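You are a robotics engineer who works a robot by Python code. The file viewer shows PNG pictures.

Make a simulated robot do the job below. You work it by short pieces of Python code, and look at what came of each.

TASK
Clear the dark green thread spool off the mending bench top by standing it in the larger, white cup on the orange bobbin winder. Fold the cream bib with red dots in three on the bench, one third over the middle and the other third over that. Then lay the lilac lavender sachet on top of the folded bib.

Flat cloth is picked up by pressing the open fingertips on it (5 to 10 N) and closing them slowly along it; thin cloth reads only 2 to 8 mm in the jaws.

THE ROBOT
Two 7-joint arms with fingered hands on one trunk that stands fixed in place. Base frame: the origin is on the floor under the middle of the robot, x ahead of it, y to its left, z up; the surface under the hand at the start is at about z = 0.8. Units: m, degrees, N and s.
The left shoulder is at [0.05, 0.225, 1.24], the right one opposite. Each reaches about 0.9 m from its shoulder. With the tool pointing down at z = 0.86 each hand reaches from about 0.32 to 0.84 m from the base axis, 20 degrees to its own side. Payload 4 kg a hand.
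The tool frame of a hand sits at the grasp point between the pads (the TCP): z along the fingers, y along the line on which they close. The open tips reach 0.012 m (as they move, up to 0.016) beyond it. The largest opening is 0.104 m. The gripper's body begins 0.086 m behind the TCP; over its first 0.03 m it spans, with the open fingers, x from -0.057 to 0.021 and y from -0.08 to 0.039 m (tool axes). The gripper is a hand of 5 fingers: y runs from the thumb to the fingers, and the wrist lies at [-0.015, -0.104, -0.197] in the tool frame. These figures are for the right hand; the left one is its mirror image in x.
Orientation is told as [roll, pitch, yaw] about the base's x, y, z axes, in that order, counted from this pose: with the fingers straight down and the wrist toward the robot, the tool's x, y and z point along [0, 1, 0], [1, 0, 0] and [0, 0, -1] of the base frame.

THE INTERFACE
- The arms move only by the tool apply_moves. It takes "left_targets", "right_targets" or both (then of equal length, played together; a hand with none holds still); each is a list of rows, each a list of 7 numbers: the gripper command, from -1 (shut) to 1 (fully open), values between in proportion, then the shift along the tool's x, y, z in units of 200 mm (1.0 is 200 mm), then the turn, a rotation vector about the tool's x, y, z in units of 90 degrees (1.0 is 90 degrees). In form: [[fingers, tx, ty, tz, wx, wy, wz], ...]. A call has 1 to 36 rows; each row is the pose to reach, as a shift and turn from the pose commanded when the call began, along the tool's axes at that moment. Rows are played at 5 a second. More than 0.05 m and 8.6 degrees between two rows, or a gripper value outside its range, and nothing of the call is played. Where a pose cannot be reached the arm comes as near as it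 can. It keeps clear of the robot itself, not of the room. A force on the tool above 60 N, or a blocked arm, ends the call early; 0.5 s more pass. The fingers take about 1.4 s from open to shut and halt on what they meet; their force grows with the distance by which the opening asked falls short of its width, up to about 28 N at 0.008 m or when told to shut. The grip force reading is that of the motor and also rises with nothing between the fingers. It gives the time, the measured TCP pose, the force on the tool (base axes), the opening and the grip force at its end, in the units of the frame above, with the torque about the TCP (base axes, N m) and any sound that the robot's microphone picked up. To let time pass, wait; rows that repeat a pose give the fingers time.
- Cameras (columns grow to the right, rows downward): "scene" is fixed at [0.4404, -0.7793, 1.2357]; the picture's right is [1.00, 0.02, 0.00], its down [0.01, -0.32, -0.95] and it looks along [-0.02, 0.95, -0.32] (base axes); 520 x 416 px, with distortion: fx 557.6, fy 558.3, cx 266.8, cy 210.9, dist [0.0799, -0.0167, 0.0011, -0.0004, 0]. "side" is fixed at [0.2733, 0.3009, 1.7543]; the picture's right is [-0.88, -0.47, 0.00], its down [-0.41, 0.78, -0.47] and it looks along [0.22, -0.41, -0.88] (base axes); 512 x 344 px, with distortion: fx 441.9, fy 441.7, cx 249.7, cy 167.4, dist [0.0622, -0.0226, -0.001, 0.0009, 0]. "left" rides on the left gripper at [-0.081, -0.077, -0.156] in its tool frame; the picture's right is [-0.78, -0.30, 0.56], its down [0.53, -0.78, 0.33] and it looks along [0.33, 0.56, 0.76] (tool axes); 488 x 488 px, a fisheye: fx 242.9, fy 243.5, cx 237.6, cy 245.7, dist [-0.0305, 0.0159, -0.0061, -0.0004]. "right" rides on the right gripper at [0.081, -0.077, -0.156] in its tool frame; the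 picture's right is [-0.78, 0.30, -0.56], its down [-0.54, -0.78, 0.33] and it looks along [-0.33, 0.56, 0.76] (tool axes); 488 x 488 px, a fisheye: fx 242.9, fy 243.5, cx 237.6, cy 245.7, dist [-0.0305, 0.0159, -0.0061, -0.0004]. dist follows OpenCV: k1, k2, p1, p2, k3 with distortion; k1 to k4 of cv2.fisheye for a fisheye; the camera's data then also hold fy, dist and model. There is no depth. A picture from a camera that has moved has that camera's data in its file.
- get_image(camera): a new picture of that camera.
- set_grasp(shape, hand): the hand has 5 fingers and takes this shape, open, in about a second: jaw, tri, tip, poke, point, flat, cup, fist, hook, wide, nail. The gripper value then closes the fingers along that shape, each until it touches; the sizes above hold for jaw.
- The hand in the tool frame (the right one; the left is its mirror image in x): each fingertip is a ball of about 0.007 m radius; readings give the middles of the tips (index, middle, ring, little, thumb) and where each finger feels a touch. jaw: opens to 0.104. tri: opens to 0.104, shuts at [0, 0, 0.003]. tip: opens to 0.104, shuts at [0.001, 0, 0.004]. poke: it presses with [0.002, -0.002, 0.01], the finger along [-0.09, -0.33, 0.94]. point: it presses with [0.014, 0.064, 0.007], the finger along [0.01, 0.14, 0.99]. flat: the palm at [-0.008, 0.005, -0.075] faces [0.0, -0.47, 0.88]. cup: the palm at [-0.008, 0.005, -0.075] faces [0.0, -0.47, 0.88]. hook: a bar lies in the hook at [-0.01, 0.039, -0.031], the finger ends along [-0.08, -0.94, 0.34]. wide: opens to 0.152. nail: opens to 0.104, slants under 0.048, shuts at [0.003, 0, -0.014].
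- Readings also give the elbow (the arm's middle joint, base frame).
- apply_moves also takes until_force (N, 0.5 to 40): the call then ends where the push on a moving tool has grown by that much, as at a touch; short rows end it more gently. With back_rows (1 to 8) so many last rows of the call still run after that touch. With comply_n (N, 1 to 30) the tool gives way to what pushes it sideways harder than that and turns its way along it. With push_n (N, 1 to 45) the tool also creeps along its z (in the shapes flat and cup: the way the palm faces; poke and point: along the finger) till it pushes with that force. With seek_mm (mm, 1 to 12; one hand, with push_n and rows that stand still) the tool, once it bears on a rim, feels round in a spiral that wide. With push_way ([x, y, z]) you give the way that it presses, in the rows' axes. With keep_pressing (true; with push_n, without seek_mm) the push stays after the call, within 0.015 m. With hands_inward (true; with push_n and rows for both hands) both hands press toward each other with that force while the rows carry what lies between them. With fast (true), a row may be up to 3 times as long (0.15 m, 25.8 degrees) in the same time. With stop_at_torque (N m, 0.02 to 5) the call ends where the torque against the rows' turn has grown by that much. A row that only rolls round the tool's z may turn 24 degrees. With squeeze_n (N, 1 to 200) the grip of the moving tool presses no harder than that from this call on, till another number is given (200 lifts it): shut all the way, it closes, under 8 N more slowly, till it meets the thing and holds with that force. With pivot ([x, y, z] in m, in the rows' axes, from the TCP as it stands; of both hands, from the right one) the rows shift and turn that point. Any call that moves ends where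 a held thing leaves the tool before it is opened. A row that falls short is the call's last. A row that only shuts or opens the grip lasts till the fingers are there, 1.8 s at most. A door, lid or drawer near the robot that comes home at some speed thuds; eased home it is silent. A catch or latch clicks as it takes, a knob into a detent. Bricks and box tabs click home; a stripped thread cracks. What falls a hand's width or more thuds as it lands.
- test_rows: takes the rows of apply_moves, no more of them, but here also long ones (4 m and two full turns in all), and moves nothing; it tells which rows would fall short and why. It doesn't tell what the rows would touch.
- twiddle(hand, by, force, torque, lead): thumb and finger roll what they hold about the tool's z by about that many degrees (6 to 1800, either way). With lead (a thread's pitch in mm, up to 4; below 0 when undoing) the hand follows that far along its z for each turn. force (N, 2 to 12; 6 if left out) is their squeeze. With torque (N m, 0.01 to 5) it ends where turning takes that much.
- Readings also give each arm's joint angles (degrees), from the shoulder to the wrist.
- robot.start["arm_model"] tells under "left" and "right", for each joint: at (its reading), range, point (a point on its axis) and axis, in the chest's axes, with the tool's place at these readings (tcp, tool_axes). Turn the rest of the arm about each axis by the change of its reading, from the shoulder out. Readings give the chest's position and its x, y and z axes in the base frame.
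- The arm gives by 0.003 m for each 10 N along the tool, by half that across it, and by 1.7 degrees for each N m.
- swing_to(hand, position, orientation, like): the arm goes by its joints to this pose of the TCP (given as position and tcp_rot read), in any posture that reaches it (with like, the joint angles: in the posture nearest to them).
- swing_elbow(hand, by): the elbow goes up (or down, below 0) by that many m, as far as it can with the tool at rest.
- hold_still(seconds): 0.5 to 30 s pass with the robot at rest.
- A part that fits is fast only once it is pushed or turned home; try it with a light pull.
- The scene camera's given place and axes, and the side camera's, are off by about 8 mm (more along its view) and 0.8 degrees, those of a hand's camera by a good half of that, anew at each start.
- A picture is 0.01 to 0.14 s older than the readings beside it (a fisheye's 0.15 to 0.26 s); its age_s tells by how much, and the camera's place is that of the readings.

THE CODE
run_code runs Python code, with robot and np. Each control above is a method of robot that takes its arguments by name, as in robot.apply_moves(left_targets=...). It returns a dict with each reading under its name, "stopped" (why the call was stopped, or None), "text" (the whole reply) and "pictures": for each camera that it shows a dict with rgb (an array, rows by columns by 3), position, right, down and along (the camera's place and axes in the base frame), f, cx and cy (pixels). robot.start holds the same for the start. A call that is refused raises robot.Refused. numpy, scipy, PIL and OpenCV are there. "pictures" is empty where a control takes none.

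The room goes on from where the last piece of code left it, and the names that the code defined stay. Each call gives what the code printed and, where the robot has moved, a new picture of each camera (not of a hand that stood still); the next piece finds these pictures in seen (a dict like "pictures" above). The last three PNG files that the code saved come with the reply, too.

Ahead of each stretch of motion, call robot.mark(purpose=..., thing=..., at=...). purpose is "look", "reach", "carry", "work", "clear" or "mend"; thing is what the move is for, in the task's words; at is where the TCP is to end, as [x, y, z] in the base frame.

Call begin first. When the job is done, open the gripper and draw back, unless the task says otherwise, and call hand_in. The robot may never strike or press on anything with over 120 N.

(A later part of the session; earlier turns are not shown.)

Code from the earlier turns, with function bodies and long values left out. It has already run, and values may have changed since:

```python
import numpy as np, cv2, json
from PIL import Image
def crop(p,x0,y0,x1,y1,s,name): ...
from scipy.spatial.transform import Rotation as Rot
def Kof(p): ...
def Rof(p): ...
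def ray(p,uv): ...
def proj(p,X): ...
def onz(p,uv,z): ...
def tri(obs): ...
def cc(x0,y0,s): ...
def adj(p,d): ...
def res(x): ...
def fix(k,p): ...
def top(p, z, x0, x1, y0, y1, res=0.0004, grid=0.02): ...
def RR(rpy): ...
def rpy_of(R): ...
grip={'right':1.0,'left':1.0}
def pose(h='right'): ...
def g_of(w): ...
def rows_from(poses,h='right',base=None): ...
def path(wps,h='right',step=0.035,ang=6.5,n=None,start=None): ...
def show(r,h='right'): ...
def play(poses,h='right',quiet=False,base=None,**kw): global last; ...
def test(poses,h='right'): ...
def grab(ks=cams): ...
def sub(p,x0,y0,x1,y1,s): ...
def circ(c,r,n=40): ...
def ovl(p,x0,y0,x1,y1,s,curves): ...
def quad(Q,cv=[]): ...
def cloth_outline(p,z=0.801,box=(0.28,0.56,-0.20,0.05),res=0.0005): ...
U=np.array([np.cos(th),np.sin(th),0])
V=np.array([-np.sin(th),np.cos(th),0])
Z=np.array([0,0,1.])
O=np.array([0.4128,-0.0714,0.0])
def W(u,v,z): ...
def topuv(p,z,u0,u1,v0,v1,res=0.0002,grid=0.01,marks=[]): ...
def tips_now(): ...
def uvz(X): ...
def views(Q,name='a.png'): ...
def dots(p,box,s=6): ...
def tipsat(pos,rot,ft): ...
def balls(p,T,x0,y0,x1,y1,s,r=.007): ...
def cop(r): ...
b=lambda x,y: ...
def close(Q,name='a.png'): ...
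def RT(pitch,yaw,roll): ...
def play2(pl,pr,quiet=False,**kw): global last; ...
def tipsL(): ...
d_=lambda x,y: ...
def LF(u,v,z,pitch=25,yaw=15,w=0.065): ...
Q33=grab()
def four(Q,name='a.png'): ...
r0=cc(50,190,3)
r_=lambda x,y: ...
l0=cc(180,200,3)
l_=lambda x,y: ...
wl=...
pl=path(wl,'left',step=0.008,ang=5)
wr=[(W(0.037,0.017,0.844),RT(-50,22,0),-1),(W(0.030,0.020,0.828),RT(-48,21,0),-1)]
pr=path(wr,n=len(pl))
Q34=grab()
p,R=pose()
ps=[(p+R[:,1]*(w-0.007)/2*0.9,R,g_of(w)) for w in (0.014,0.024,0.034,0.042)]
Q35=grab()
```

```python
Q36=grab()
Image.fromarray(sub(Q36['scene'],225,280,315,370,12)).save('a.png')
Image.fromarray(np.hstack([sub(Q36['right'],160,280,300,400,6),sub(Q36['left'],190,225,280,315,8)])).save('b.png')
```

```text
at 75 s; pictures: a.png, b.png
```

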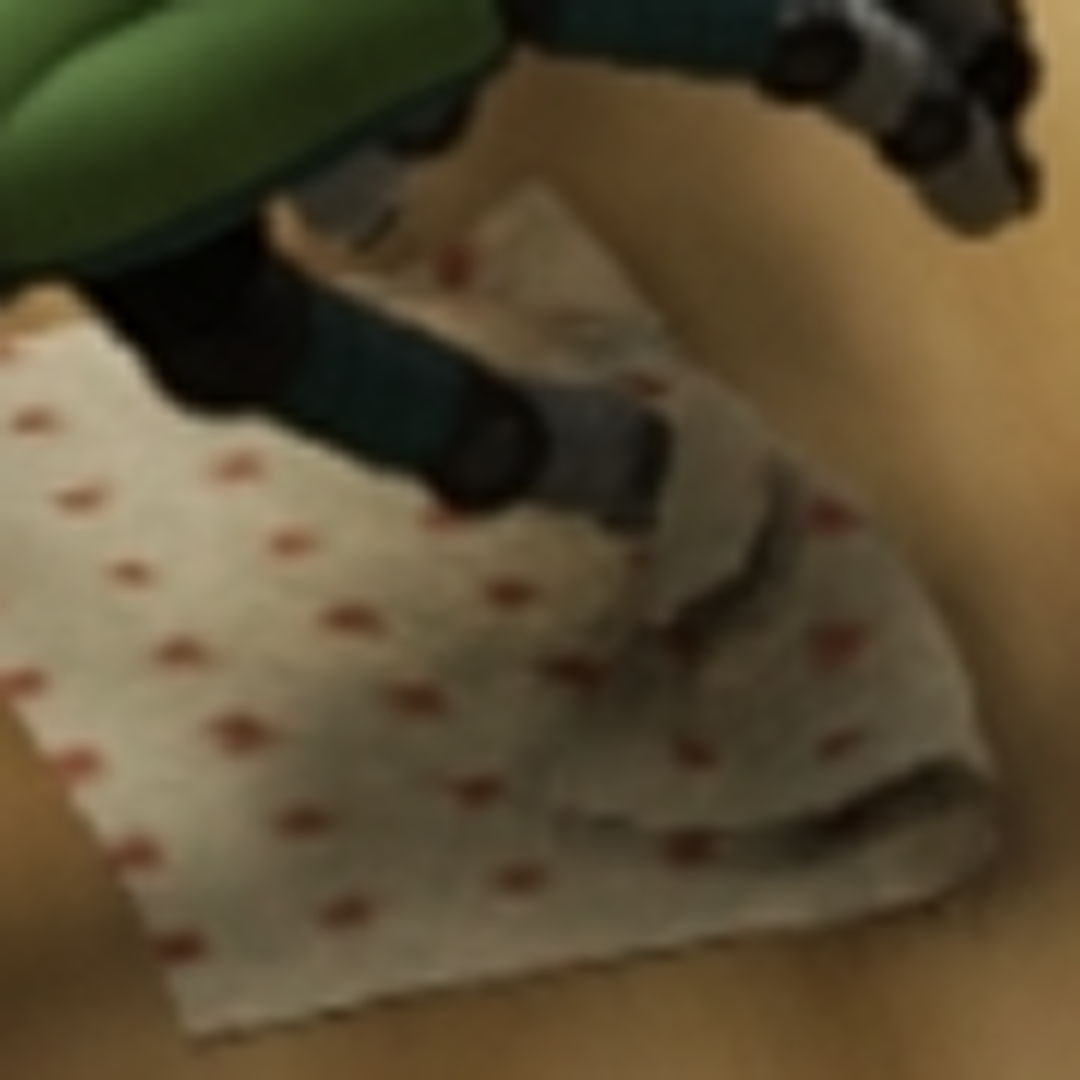

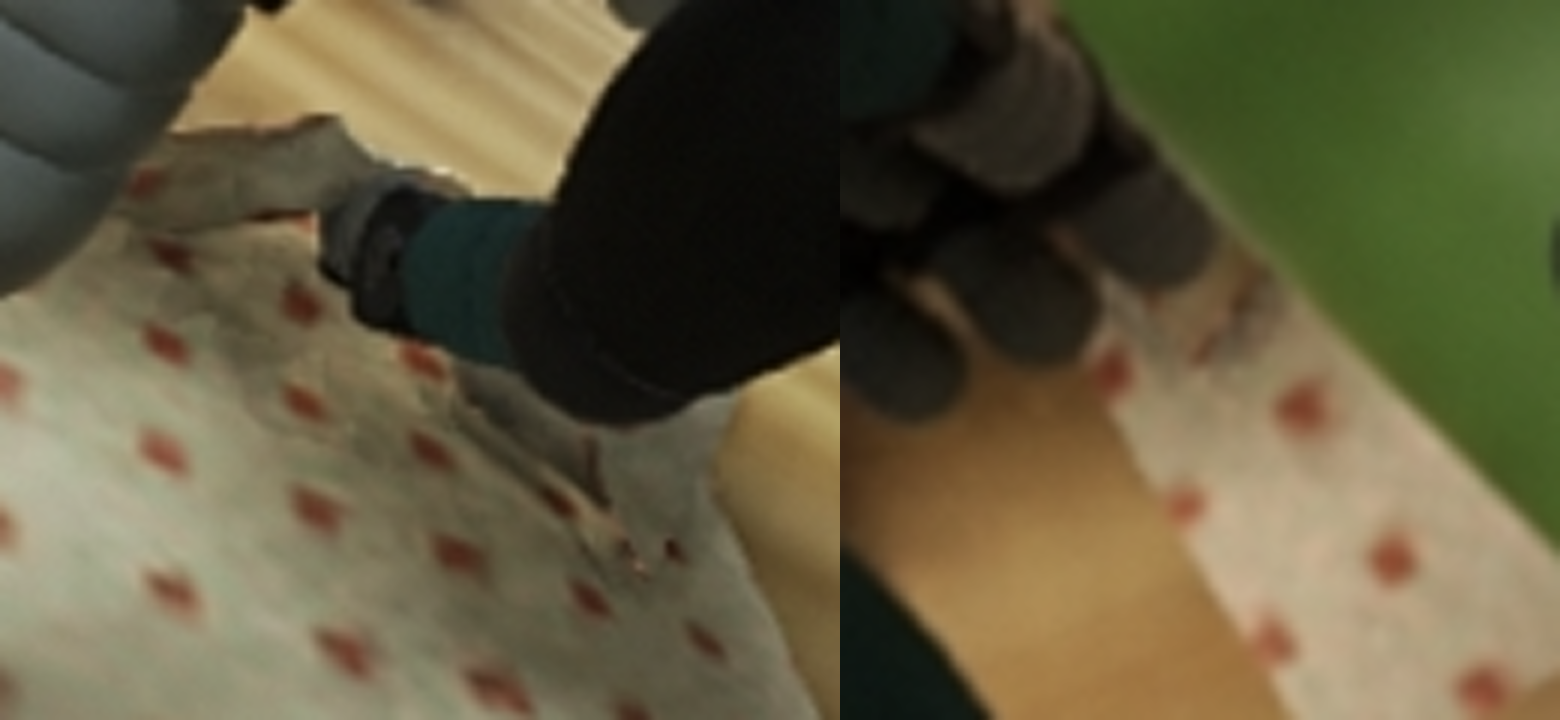

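```python
A2=np.cos(np.radians(8.8))*U+np.sin(np.radians(8.8))*V; B2=np.cross(Z,A2)
p,R=pose(); pL,RL=pose('left')
wr=[(p-0.016*A2+0.004*Z,R,grip['right']),(p-0.034*A2+0.016*Z,R,grip['right'])]
wl=[(pL+0.018*Z+0.012*B2,RL,grip['left']),(pL+0.04*Z+0.07*B2+0.005*A2,RR([0,5,0]),grip['left'])]
pl=path(wl,'left',step=0.014); pr=path(wr,n=len(pl))
robot.mark(purpose='clear',thing='cream bib with red dots',at=wr[-1][0].tolist())
r=play2(pl,pr); print(uvz(tips_now()))
Q37=grab(); four(Q37)
```

```text
t 77.3 stopped None
  position [0.3452, 0.0594, 0.8844]
  tcp_rot [0.2, 4.9, 0.1]
  contact_force [0.1, -0.4, 1.0]
  moment [-0.03, -0.02, 0.01]
  gripper_width 0.0627
  grip_force 0.0
  fingertips [[-0.0061, 0.0393, 0.0039], [0.0109, 0.0388, 0.0044], [0.0273, 0.0401, 0.0002], [0.0422, 0.0422, -0.0116], [-0.0002, -0.0398, 0.0025]]
  joint angles [45.9, 32.6, -82.0, 134.8, 18.5, -103.6, 87.4]
  elbow [0.2731, 0.3965, 1.0291]
t 77.3 stopped None
  position [0.4185, -0.0534, 0.8567]
  tcp_rot [0.1, -48.3, 20.9]
  contact_force [-0.5, 1.1, 0.4]
  moment [0.02, -0.03, 0.0]
  gripper_width 0.04
  grip_force 0.1
  fingertips [[0.0062, 0.0273, 0.0045], [-0.0107, 0.0287, 0.0038], [-0.0261, 0.0278, -0.0004], [-0.0438, 0.0303, -0.0129], [0.0005, -0.0288, 0.0034]]
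  joint angles [35.2, 44.3, -99.1, 118.9, -62.1, -66.6, 106.4]
  elbow [0.1983, -0.4547, 1.0229]
[[ 0.0282  0.0274  0.8741]
 [ 0.0321  0.0109  0.8756]
 [ 0.0317 -0.0049  0.8777]
 [ 0.0278 -0.0238  0.8879]
 [-0.0079  0.014   0.8329]]
at 77 s; pictures: scene, right, left, side, a.png
```

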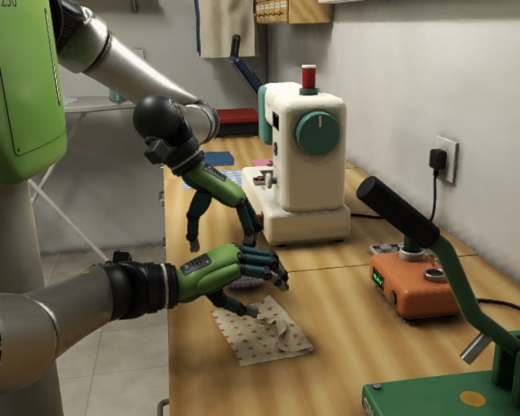

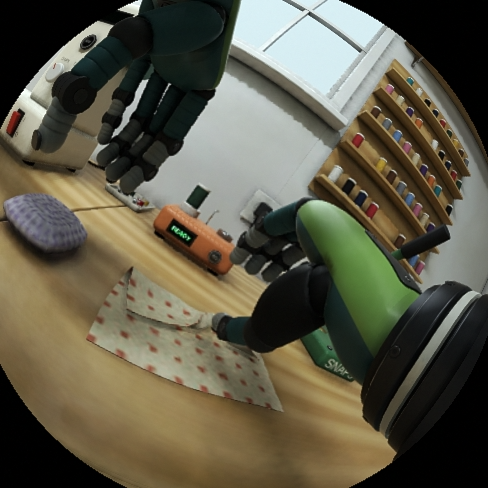

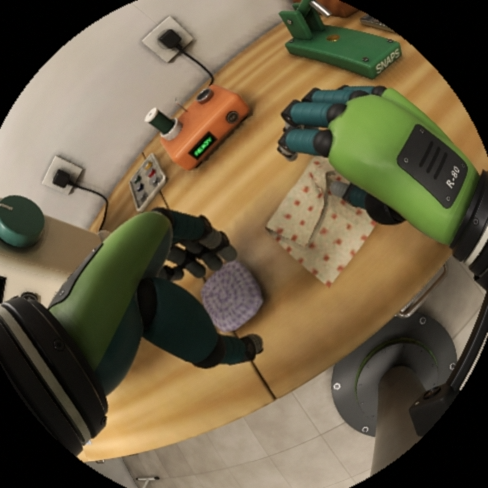

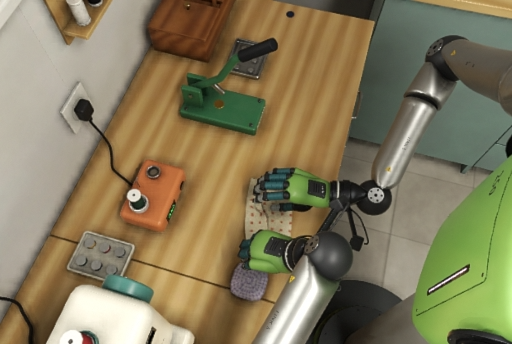

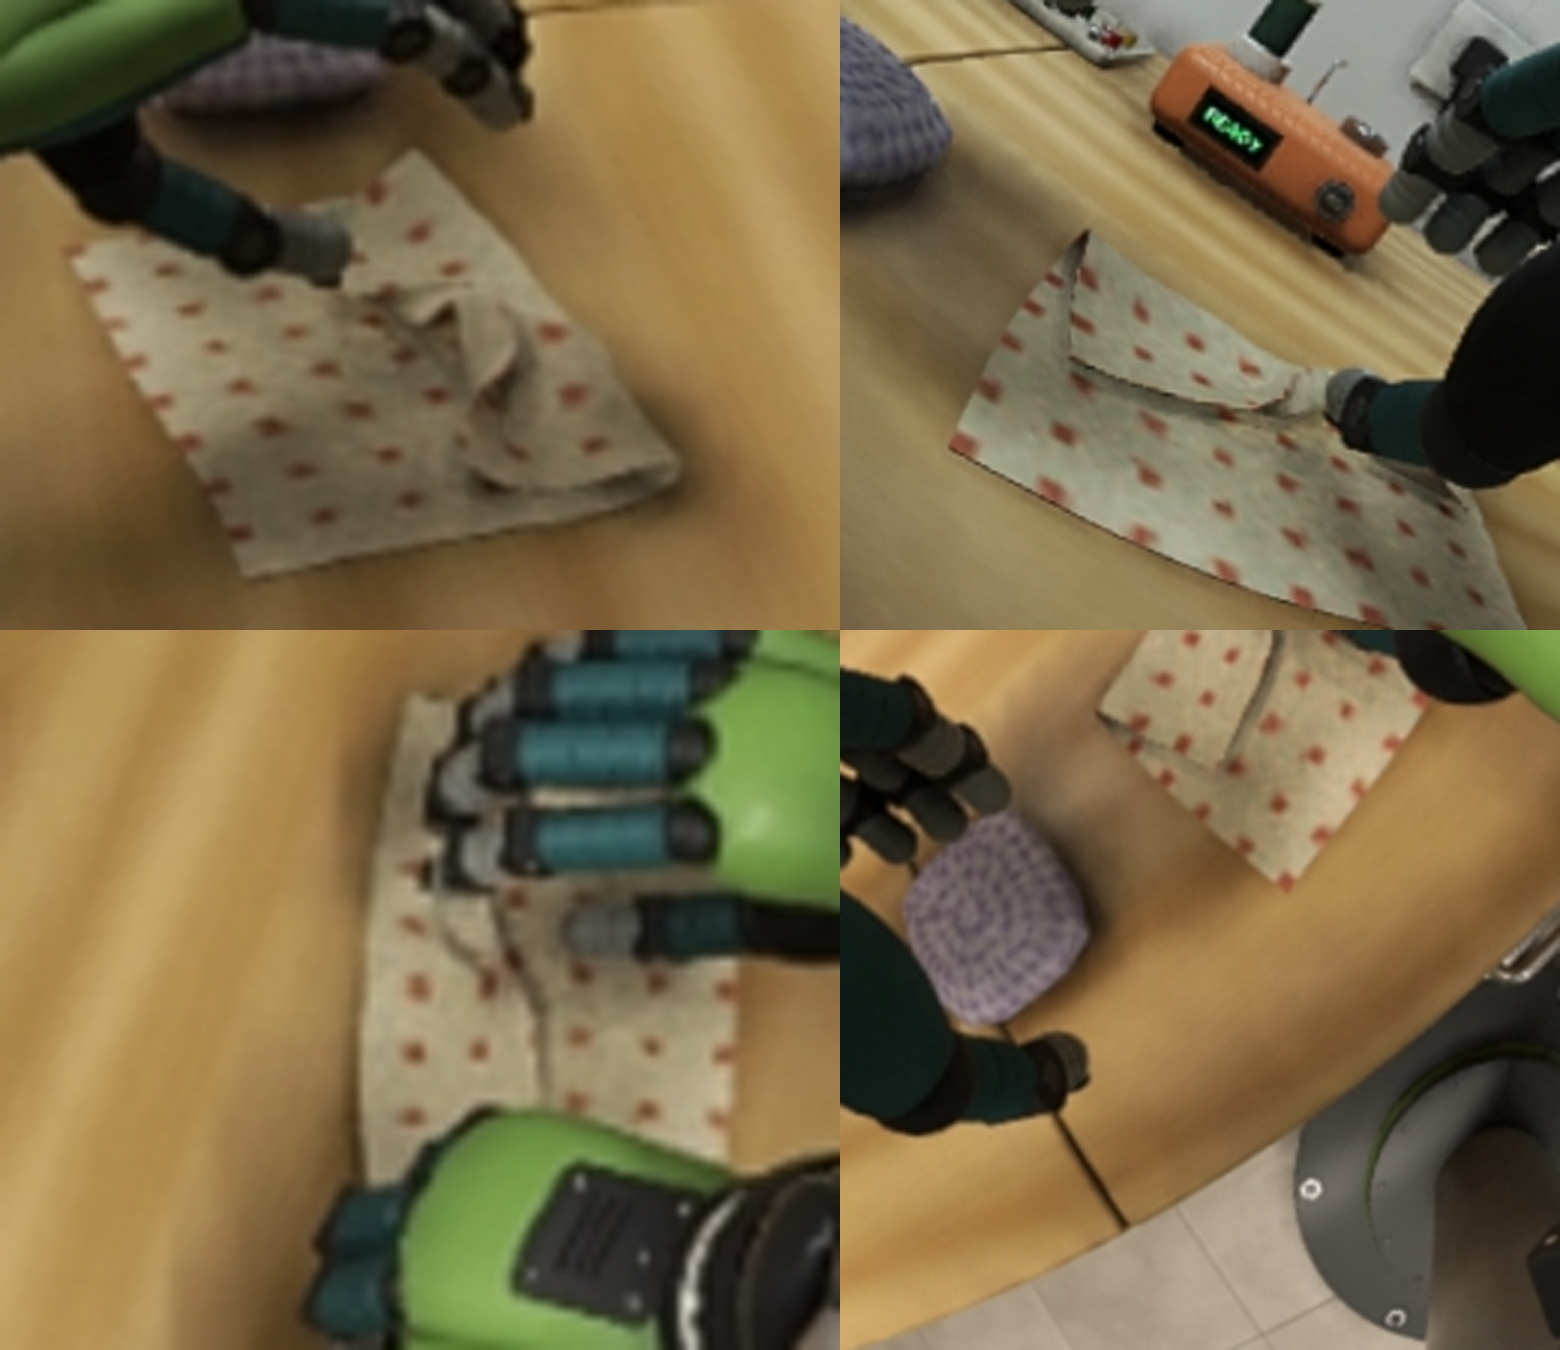

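```python
Q38=grab()
def setframe(o,yaw):
    global O,U,V
    O=np.array([o[0],o[1],0.]); t=np.radians(yaw); U=np.array([np.cos(t),np.sin(t),0]); V=np.array([-np.sin(t),np.cos(t),0])
N0=W(-0.0496,0.009,0); print(N0)
setframe(N0,17.8)
Image.fromarray(np.hstack([topuv(Q38['left'],0.805,-.02,.14,-.1,.1,res=.00025,grid=.02),topuv(Q38['side'],0.805,-.02,.14,-.1,.1,res=.00025,grid=.02)])).save('a.png')
Image.fromarray(sub(Q38['scene'],235,290,320,365,12)).save('b.png')
Image.fromarray(np.hstack([sub(Q38['left'],260,150,350,260,7),sub(Q38['right'],150,280,260,390,7)])).save('c.png')
```

```text
[ 0.3624 -0.0703  0.    ]
at 77 s; pictures: a.png, b.png, c.png
```

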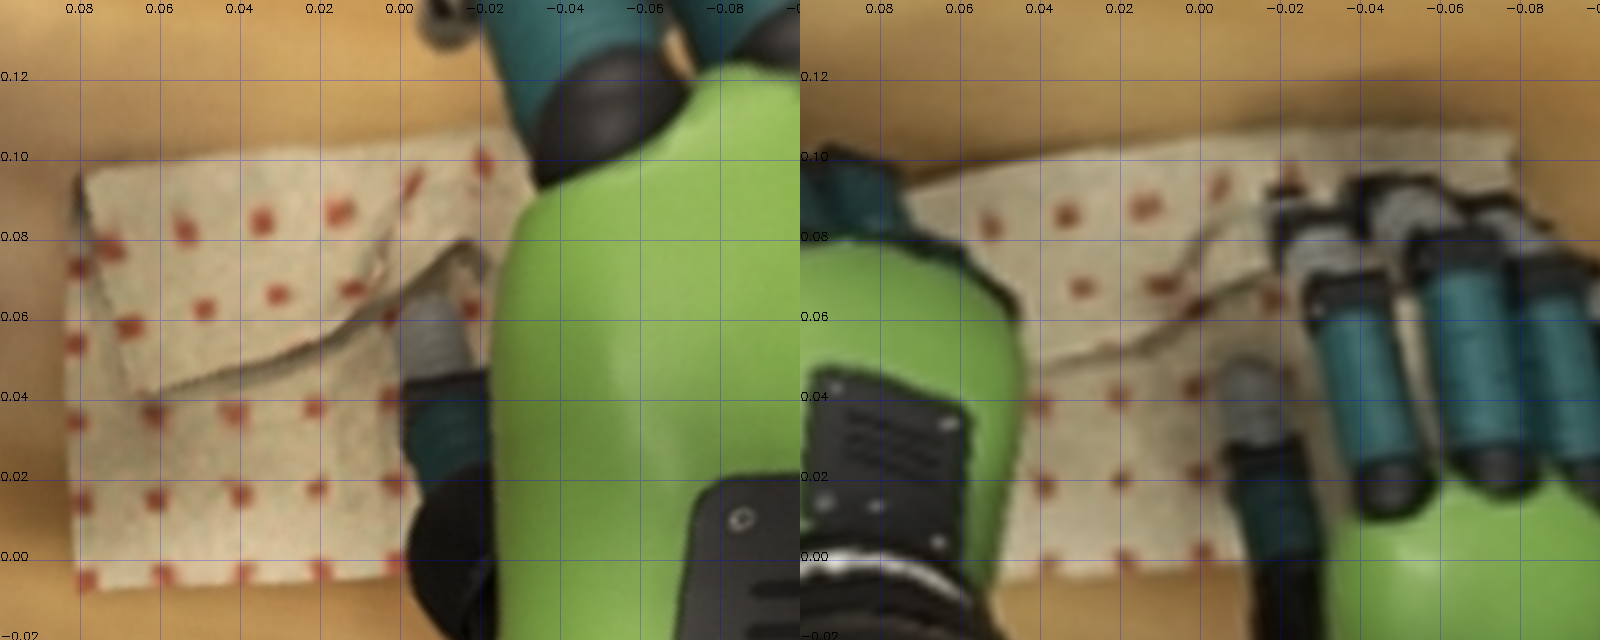

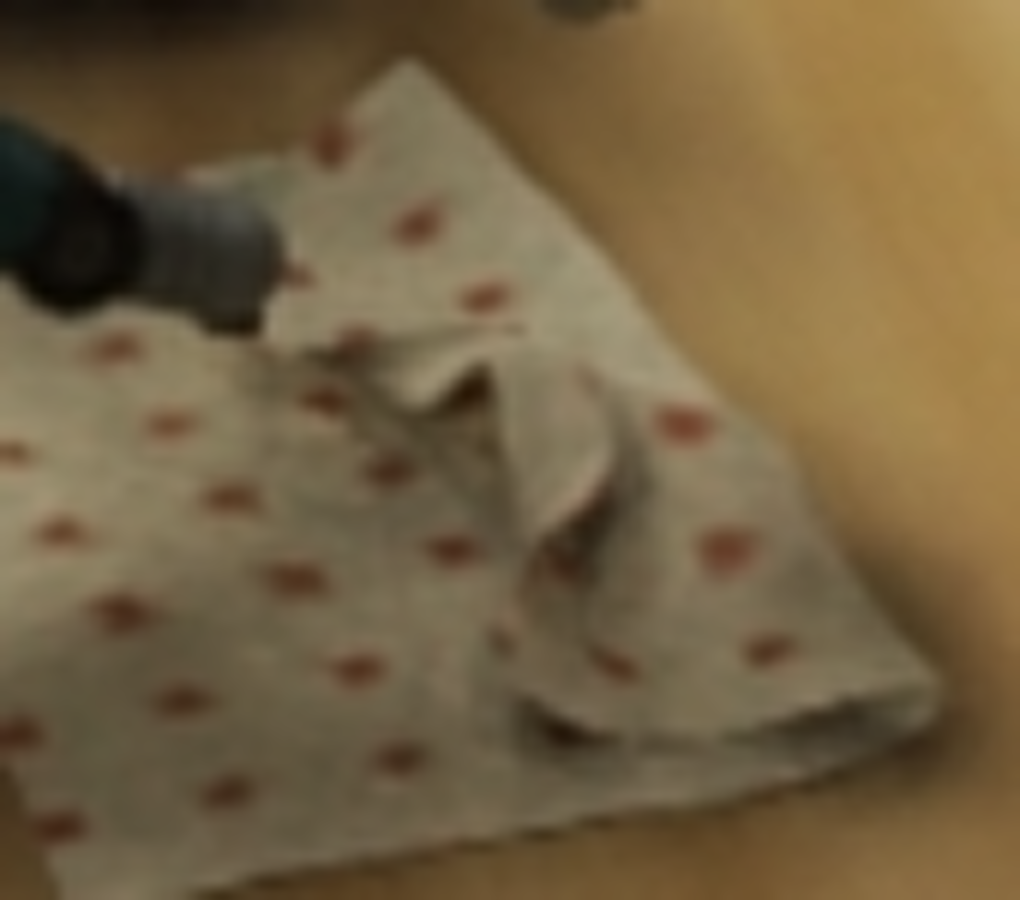

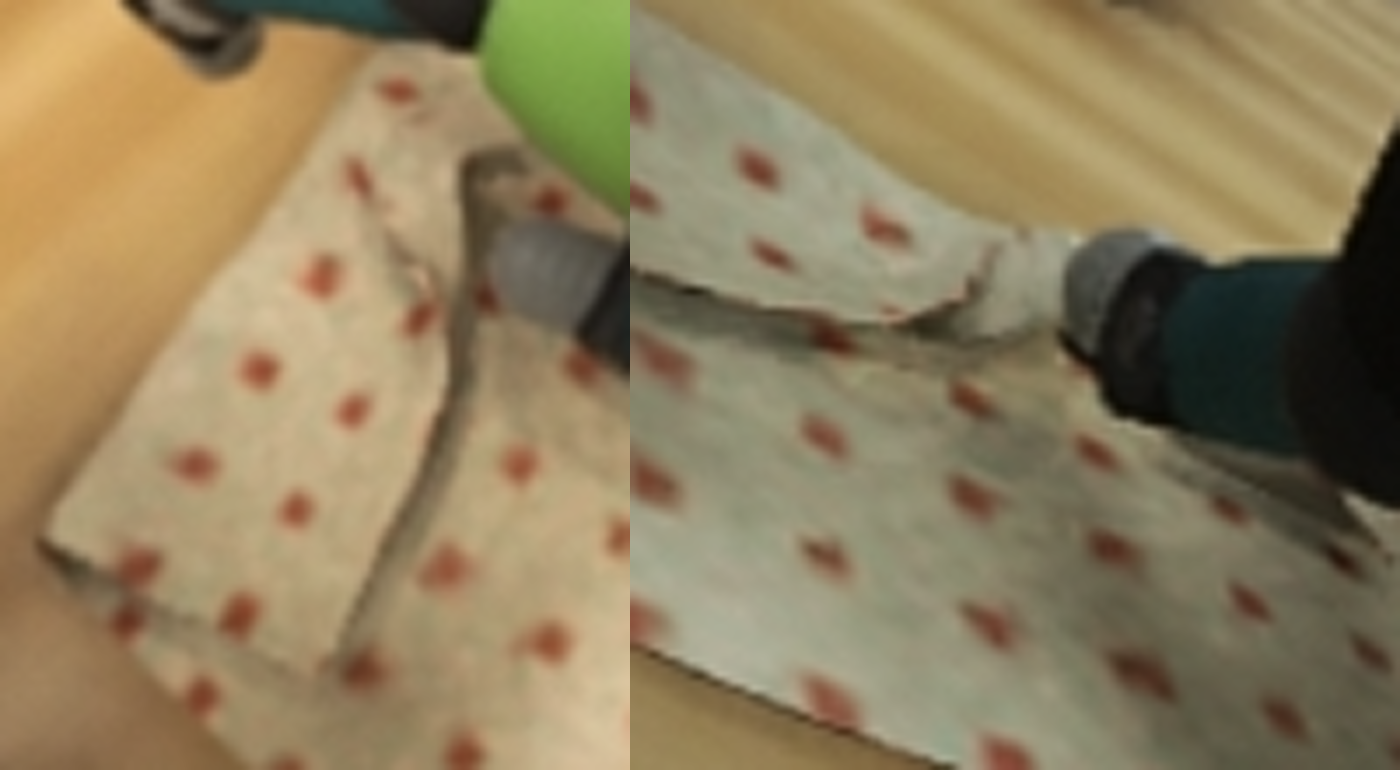

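```python
s_=cc(235,290,12); l_=cc(260,150,7); r0=cc(150,280,7); r_=lambda x,y:r0(x-630,y)
for n,ob in {'e4':[(Q38['scene'],s_(590,378)),(Q38['left'],l_(392,228)),(Q38['right'],r_(1024,236))],
 'e5':[(Q38['scene'],s_(598,495)),(Q38['left'],l_(420,112))],
 'e3':[(Q38['left'],l_(428,290)),(Q38['right'],r_(992,252))],
 'r2c5':[(Q38['scene'],s_(683,425)),(Q38['left'],l_(398,90))],
 'r2c3':[(Q38['scene'],s_(485,298)),(Q38['left'],l_(320,276)),(Q38['right'],r_(885,227))],
 'r2c2':[(Q38['scene'],s_(420,224)),(Q38['left'],l_(260,370)),(Q38['right'],r_(757,167))],
 'r1c2':[(Q38['left'],l_(352,410)),(Q38['right'],r_(772,255))],
 'crease':[(Q38['scene'],s_(492,365)),(Q38['left'],l_(463,160))],
 'apexL':[(Q38['scene'],s_(410,60)),(Q38['left'],l_(48,525))]}.items():
    X,e=tri(ob); print(n,uvz(X)[0],e)
print('FR',uvz(onz(Q38['scene'],s_(505,685),.812)),'apexR',uvz(onz(Q38['scene'],s_(940,695),.806)),'NR',uvz(onz(Q38['scene'],cc(200,270,6)(245,578),.8005)),'NL',uvz(onz(Q38['scene'],cc(200,270,6)(66,248),.8005)))
print(uvz(tips_now()))
```

```text
e4 [ 0.0853 -0.0012  0.811 ] [array([-2.1, -1.2]), array([-1.9, -5.2]), array([-4. ,  3.9])]
e5 [ 0.0874 -0.0187  0.8054] [array([ 2.4, -1.9]), array([3. , 2.3])]
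e3 [0.059  0.0108 0.8244] [array([ 0.8, -0.6]), array([-1.1, -0.7])]
r2c5 [ 0.0949 -0.0188  0.8108] [array([ 0.2, -0.2]), array([0.3, 0.2])]
r2c3 [0.0816 0.0165 0.8109] [array([0.6, 0.2]), array([1.4, 0.8]), array([-0. , -1.7])]
r2c2 [0.0788 0.0355 0.8111] [array([0.4, 0.6]), array([1.1, 1. ]), array([ 0.5, -2.2])]
r1c2 [0.0661 0.0301 0.8057] [array([ 0.4, -0.4]), array([-0.6, -0.4])]
crease [ 0.0726 -0.0112  0.8184] [array([-0.1,  0.1]), array([-0.1, -0.1])]
apexL [0.0901 0.0769 0.8137] [array([ 0.3, -0.3]), array([0.5, 0.4])]
FR [[ 0.056  -0.0678  0.812 ]] apexR [[ 0.1053 -0.0762  0.806 ]] NR [[ 0.0024 -0.0787  0.8005]] NL [[-0.0058  0.0775  0.8005]]
[[ 0.0797  0.0063  0.8741]
 [ 0.0811 -0.0106  0.8756]
 [ 0.0782 -0.0262  0.8777]
 [ 0.0715 -0.0443  0.8879]
 [ 0.0419 -0.0015  0.8329]]
at 77 s; pictures: none, as the robot has not moved
```

```python
def RL_(pitch,yaw,lean): return RR([0,pitch,yaw])@Rot.from_euler('y',lean,degrees=True).as_matrix()
def RF(u,v,z,pitch=10,yaw=26,lean=4,w=0.045):
    R=RL_(pitch,yaw,lean); return (W(u,v,z)-R@np.array([-0.003,w/2+0.0075,0.004]),R,g_of(w))
wr=[RF(0.104,-0.005,0.852,-18,24,2),RF(0.110,-0.007,0.828,6),RF(0.101,-0.007,0.8192)]
pr=path(wr,step=0.02,ang=7)
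wr2=[RF(0.091,-0.007,0.8192),RF(0.077,-0.007,0.825),RF(0.060,-0.007,0.8235),RF(0.048,-0.007,0.820)]
pr+=path(wr2,step=0.009,start=wr[-1])
print(len(pr)); test(pr)
robot.mark(purpose='work',thing='cream bib with red dots',at=wr2[-1][0].tolist())
r=play(pr); print(uvz(tips_now()))
Q39=grab()
def four(Q,name='a.png'):
    Image.fromarray(np.vstack([np.hstack([sub(Q['scene'],200,280,340,385,6),sub(Q['right'],90,190,330,400,3)]),np.hstack([sub(Q['side'],210,170,315,260,8),sub(Q['left'],230,140,410,320,4)])])).save(name)
four(Q39)
```

```text
21
every row is in reach
right fingertips at the last pose, as now bent (base frame): [[0.405, -0.056, 0.82], [0.412, -0.071, 0.819], [0.42, -0.086, 0.822], [0.43, -0.099, 0.832], [0.357, -0.086, 0.83]]
t 81.7 stopped None
  position [0.3839, -0.0726, 0.8287]
  tcp_rot [4.1, 10.1, 26.0]
  contact_force [-0.1, -0.3, 0.3]
  moment [0.02, -0.02, 0.03]
  gripper_width 0.0429
  grip_force 0.1
  fingertips [[0.0058, 0.0284, 0.0041], [-0.0108, 0.0285, 0.0046], [-0.0263, 0.0307, 0.0], [-0.0428, 0.0319, -0.0119], [-0.0005, -0.0296, 0.0033]]
  joint angles [64.7, 42.4, -101.2, 122.7, 34.1, -62.6, 69.8]
  elbow [0.2948, -0.4479, 1.1174]
[[ 0.0459  0.0011  0.8201]
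 [ 0.0481 -0.0153  0.8184]
 [ 0.0531 -0.0305  0.8215]
 [ 0.0586 -0.0472  0.8318]
 [-0.0096 -0.0133  0.8306]]
at 82 s; pictures: scene, right, side, a.png
```

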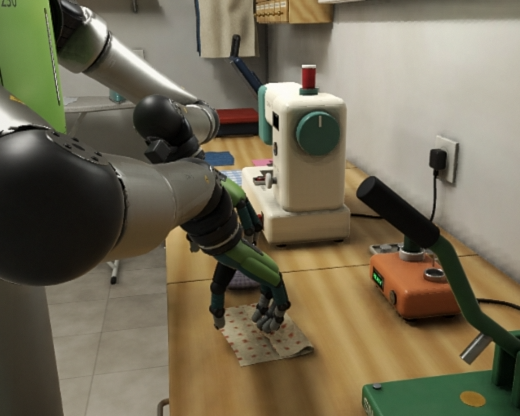

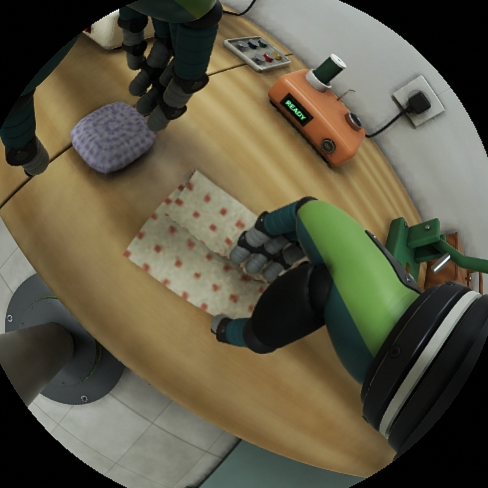

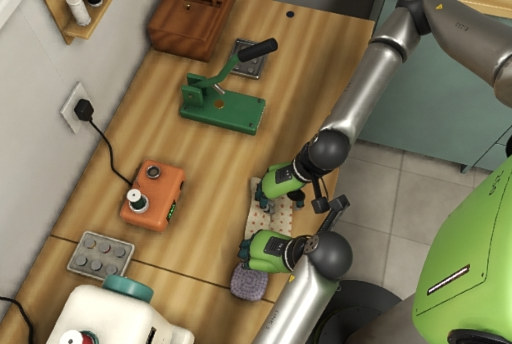

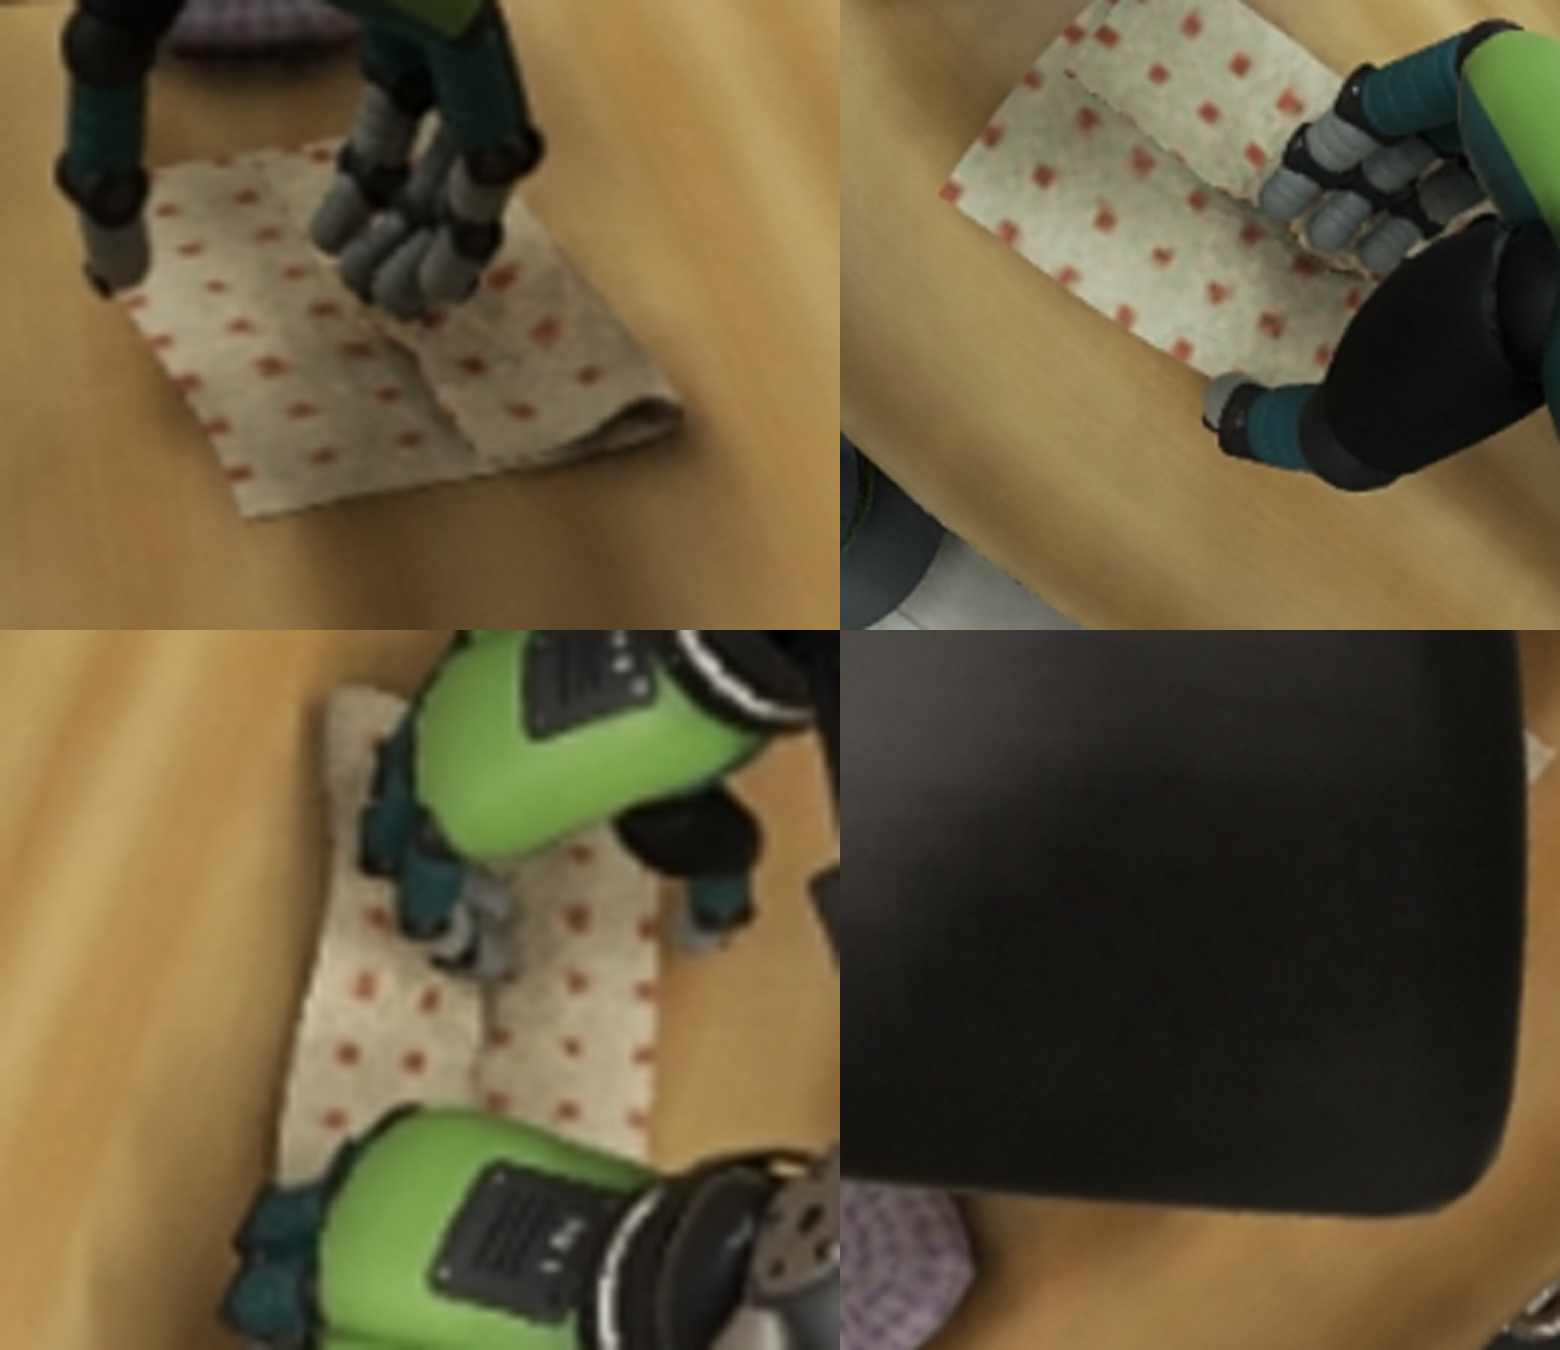

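```python
NR=onz(Q39['scene'],cc(200,280,6)(244,518),.8005); NL=onz(Q39['right'],cc(90,190,3)(938-840,192),.8015)
print(NL,NR,uvz(NL),uvz(NR))
d=NL-NR; yawc=np.degrees(np.arctan2(-d[0],d[1])); print(yawc,np.linalg.norm(d))
setframe((NL+NR)/2,yawc)
Image.fromarray(np.hstack([topuv(Q39['right'],0.803,-.03,.13,-.1,.1,res=.00025,grid=.02,marks=tips_now()),topuv(Q39['scene'],0.803,-.03,.13,-.1,.1,res=.00025,grid=.02)])).save('a.png')
print(uvz(pose('left')[0]),uvz(pose()[0]),uvz(np.array([0.3775,0.1075,0.82])))
```

```text
[0.3313 0.005  0.8015] [ 0.3885 -0.1444  0.8005] [[-0.0066  0.0812  0.8015]] [[ 0.0022 -0.0786  0.8005]]
20.94459860682973 0.1599932267050738
[[0.0326 0.1259 0.8844]] [[ 0.0214 -0.0113  0.8287]] [[0.0798 0.1592 0.82  ]]
at 82 s; pictures: a.png
```

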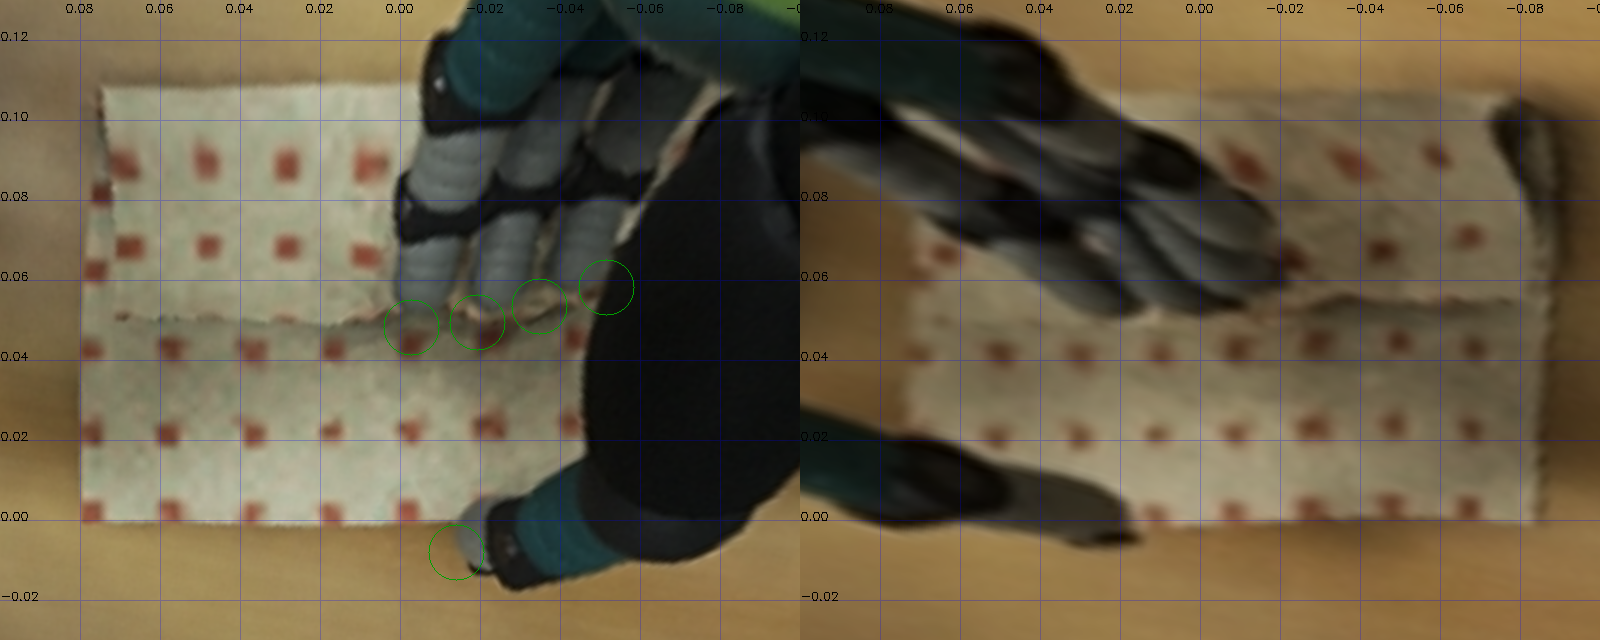

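```python
VC=-0.002
def HR(h,pitch,ry=20,lean=12,tilt=0):
    s=1 if h=='right' else -1
    return Rot.from_rotvec(V*np.radians(tilt)).as_matrix()@RL_(pitch,yawc+s*ry,s*lean)
def HM(h,u,b,z,w,pitch=-3,ry=20,lean=12,tilt=0):
    # pose with the middle fingertip at (u, b outward from the centre line, z)
    s=1 if h=='right' else -1; R=HR(h,pitch,ry,lean,tilt)
    return (W(u,VC-s*b,z)-R@np.array([-s*0.011,w/2+0.0075,0.004]),R,g_of(w))
def camc(h,p,R): return p+R@np.array([(1 if h=='right' else -1)*0.086,-0.085,-0.167])
def camgap(pl,pr): return np.array([np.linalg.norm(camc('left',*a[:2])-camc('right',*b[:2])) for a,b in zip(pl,pr)]).round(3)
def test2(pl,pr): print(robot.test_rows(left_targets=rows_from(pl,'left'),right_targets=rows_from(pr))['text'])
gr=HM('right',0.043,0.058,0.817,0.037); gl=HM('left',0.043,0.058,0.817,0.037)
pL,RL=pose('left')
pr=path([HM('right',0.046,0.040,0.829,0.04,3,14,9),gr],step=0.012,n=11)
pl=[(pL,RL,grip['left'])]*0+path([HM('left',0.052,0.095,0.862,0.045,0,20,10),gl],'left',step=0.014,n=11)
print(camgap(pl,pr)); test2(pl,pr)
cr=HM('right',0.043,0.058,0.809,0.005); cl=HM('left',0.043,0.058,0.809,0.005)
er=HM('right',0.08,0.062,0.826,0.005,tilt=30); el=HM('left',0.08,0.062,0.826,0.005,tilt=30)
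print(camgap([cl,el],[cr,er])); test2([gl,cl,el],[gr,cr,er])
```

```text
[0.052 0.053 0.058 0.062 0.066 0.069 0.073 0.077 0.082 0.086 0.087]
every row is in reach
left fingertips at the last pose, as now bent (base frame): [[0.394, -0.02, 0.822], [0.394, -0.003, 0.818], [0.395, 0.013, 0.819], [0.396, 0.03, 0.828], [0.315, -0.015, 0.817]]
right fingertips at the last pose, as now bent (base frame): [[0.412, -0.097, 0.82], [0.423, -0.109, 0.817], [0.435, -0.121, 0.818], [0.448, -0.134, 0.826], [0.371, -0.14, 0.817]]
[0.076 0.084]
every row is in reach
left fingertips at the last pose, as now bent (base frame): [[0.443, -0.003, 0.821], [0.441, 0.013, 0.815], [0.441, 0.029, 0.812], [0.445, 0.047, 0.816], [0.371, 0.005, 0.853]]
right fingertips at the last pose, as now bent (base frame): [[0.461, -0.077, 0.824], [0.469, -0.09, 0.818], [0.48, -0.102, 0.815], [0.496, -0.114, 0.819], [0.425, -0.118, 0.848]]
at 82 s; pictures: scene, side
```

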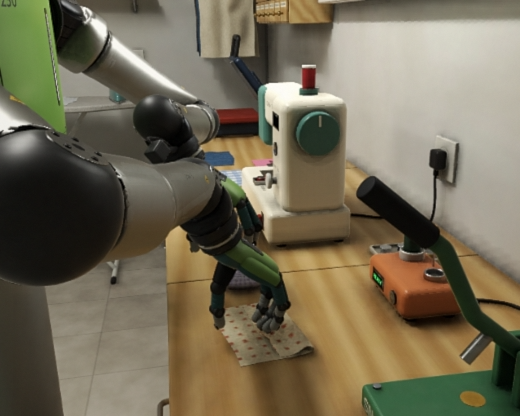

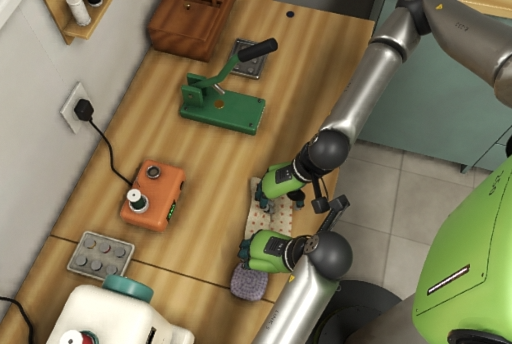

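```python
robot.mark(purpose='reach',thing='cream bib with red dots',at=(gr[0]-0.008*Z).tolist())
r=play2(pl,pr); print(uvz(tipsL())); print(uvz(tips_now()))
Q40=grab()
def both(Q,name='a.png'):
    Image.fromarray(np.vstack([np.hstack([sub(Q['scene'],190,280,330,385,6),sub(Q['side'],215,165,305,244,8)[:630]]),np.hstack([sub(Q['left'],170,190,365,385,4),sub(Q['right'],115,190,310,385,4)])])).save(name)
both(Q40)
Image.fromarray(np.hstack([topuv(Q40['left'],0.802,-.03,.13,-.1,.1,res=.00025,grid=.02,marks=tipsL()),topuv(Q40['right'],0.802,-.03,.13,-.1,.1,res=.00025,grid=.02,marks=tips_now())])).save('b.png')
```

```text
t 84.5 stopped None
  position [0.3542, -0.013, 0.8208]
  tcp_rot [-11.9, -3.2, 0.6]
  contact_force [-0.4, 0.1, -0.7]
  moment [-0.02, -0.01, 0.0]
  gripper_width 0.0371
  grip_force 0.0
  fingertips [[-0.0059, 0.0249, 0.0042], [0.0112, 0.0263, 0.0045], [0.0266, 0.0272, 0.0006], [0.043, 0.028, -0.0125], [0.0004, -0.0267, 0.0027]]
  joint angles [38.2, 27.8, -89.4, 124.5, -2.3, -87.5, 96.9]
  elbow [0.2461, 0.3711, 0.9881]
t 84.5 stopped None
  position [0.3957, -0.1214, 0.8206]
  tcp_rot [11.9, -3.2, 40.6]
  contact_force [0.1, -0.1, -0.6]
  moment [0.0, 0.05, -0.03]
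  gripper_width 0.0357
  grip_force 0.0
  fingertips [[0.0059, 0.0254, 0.0042], [-0.0112, 0.0266, 0.0037], [-0.027, 0.0254, 0.0], [-0.0428, 0.03, -0.0121], [0.0002, -0.0257, 0.0032]]
  joint angles [64.8, 58.2, -106.0, 119.7, 34.8, -27.2, 50.2]
  elbow [0.2311, -0.5107, 1.1526]
[[ 0.0361  0.0401  0.8193]
 [ 0.0434  0.0552  0.8156]
 [ 0.0498  0.0697  0.8163]
 [ 0.0565  0.0872  0.8257]
 [-0.0099  0.0641  0.8166]]
[[ 0.0368 -0.0462  0.8191]
 [ 0.0437 -0.0616  0.8162]
 [ 0.048  -0.0773  0.8165]
 [ 0.058  -0.0928  0.8253]
 [-0.0093 -0.0688  0.8161]]
at 84 s; pictures: scene, right, left, side, a.png, b.png
```

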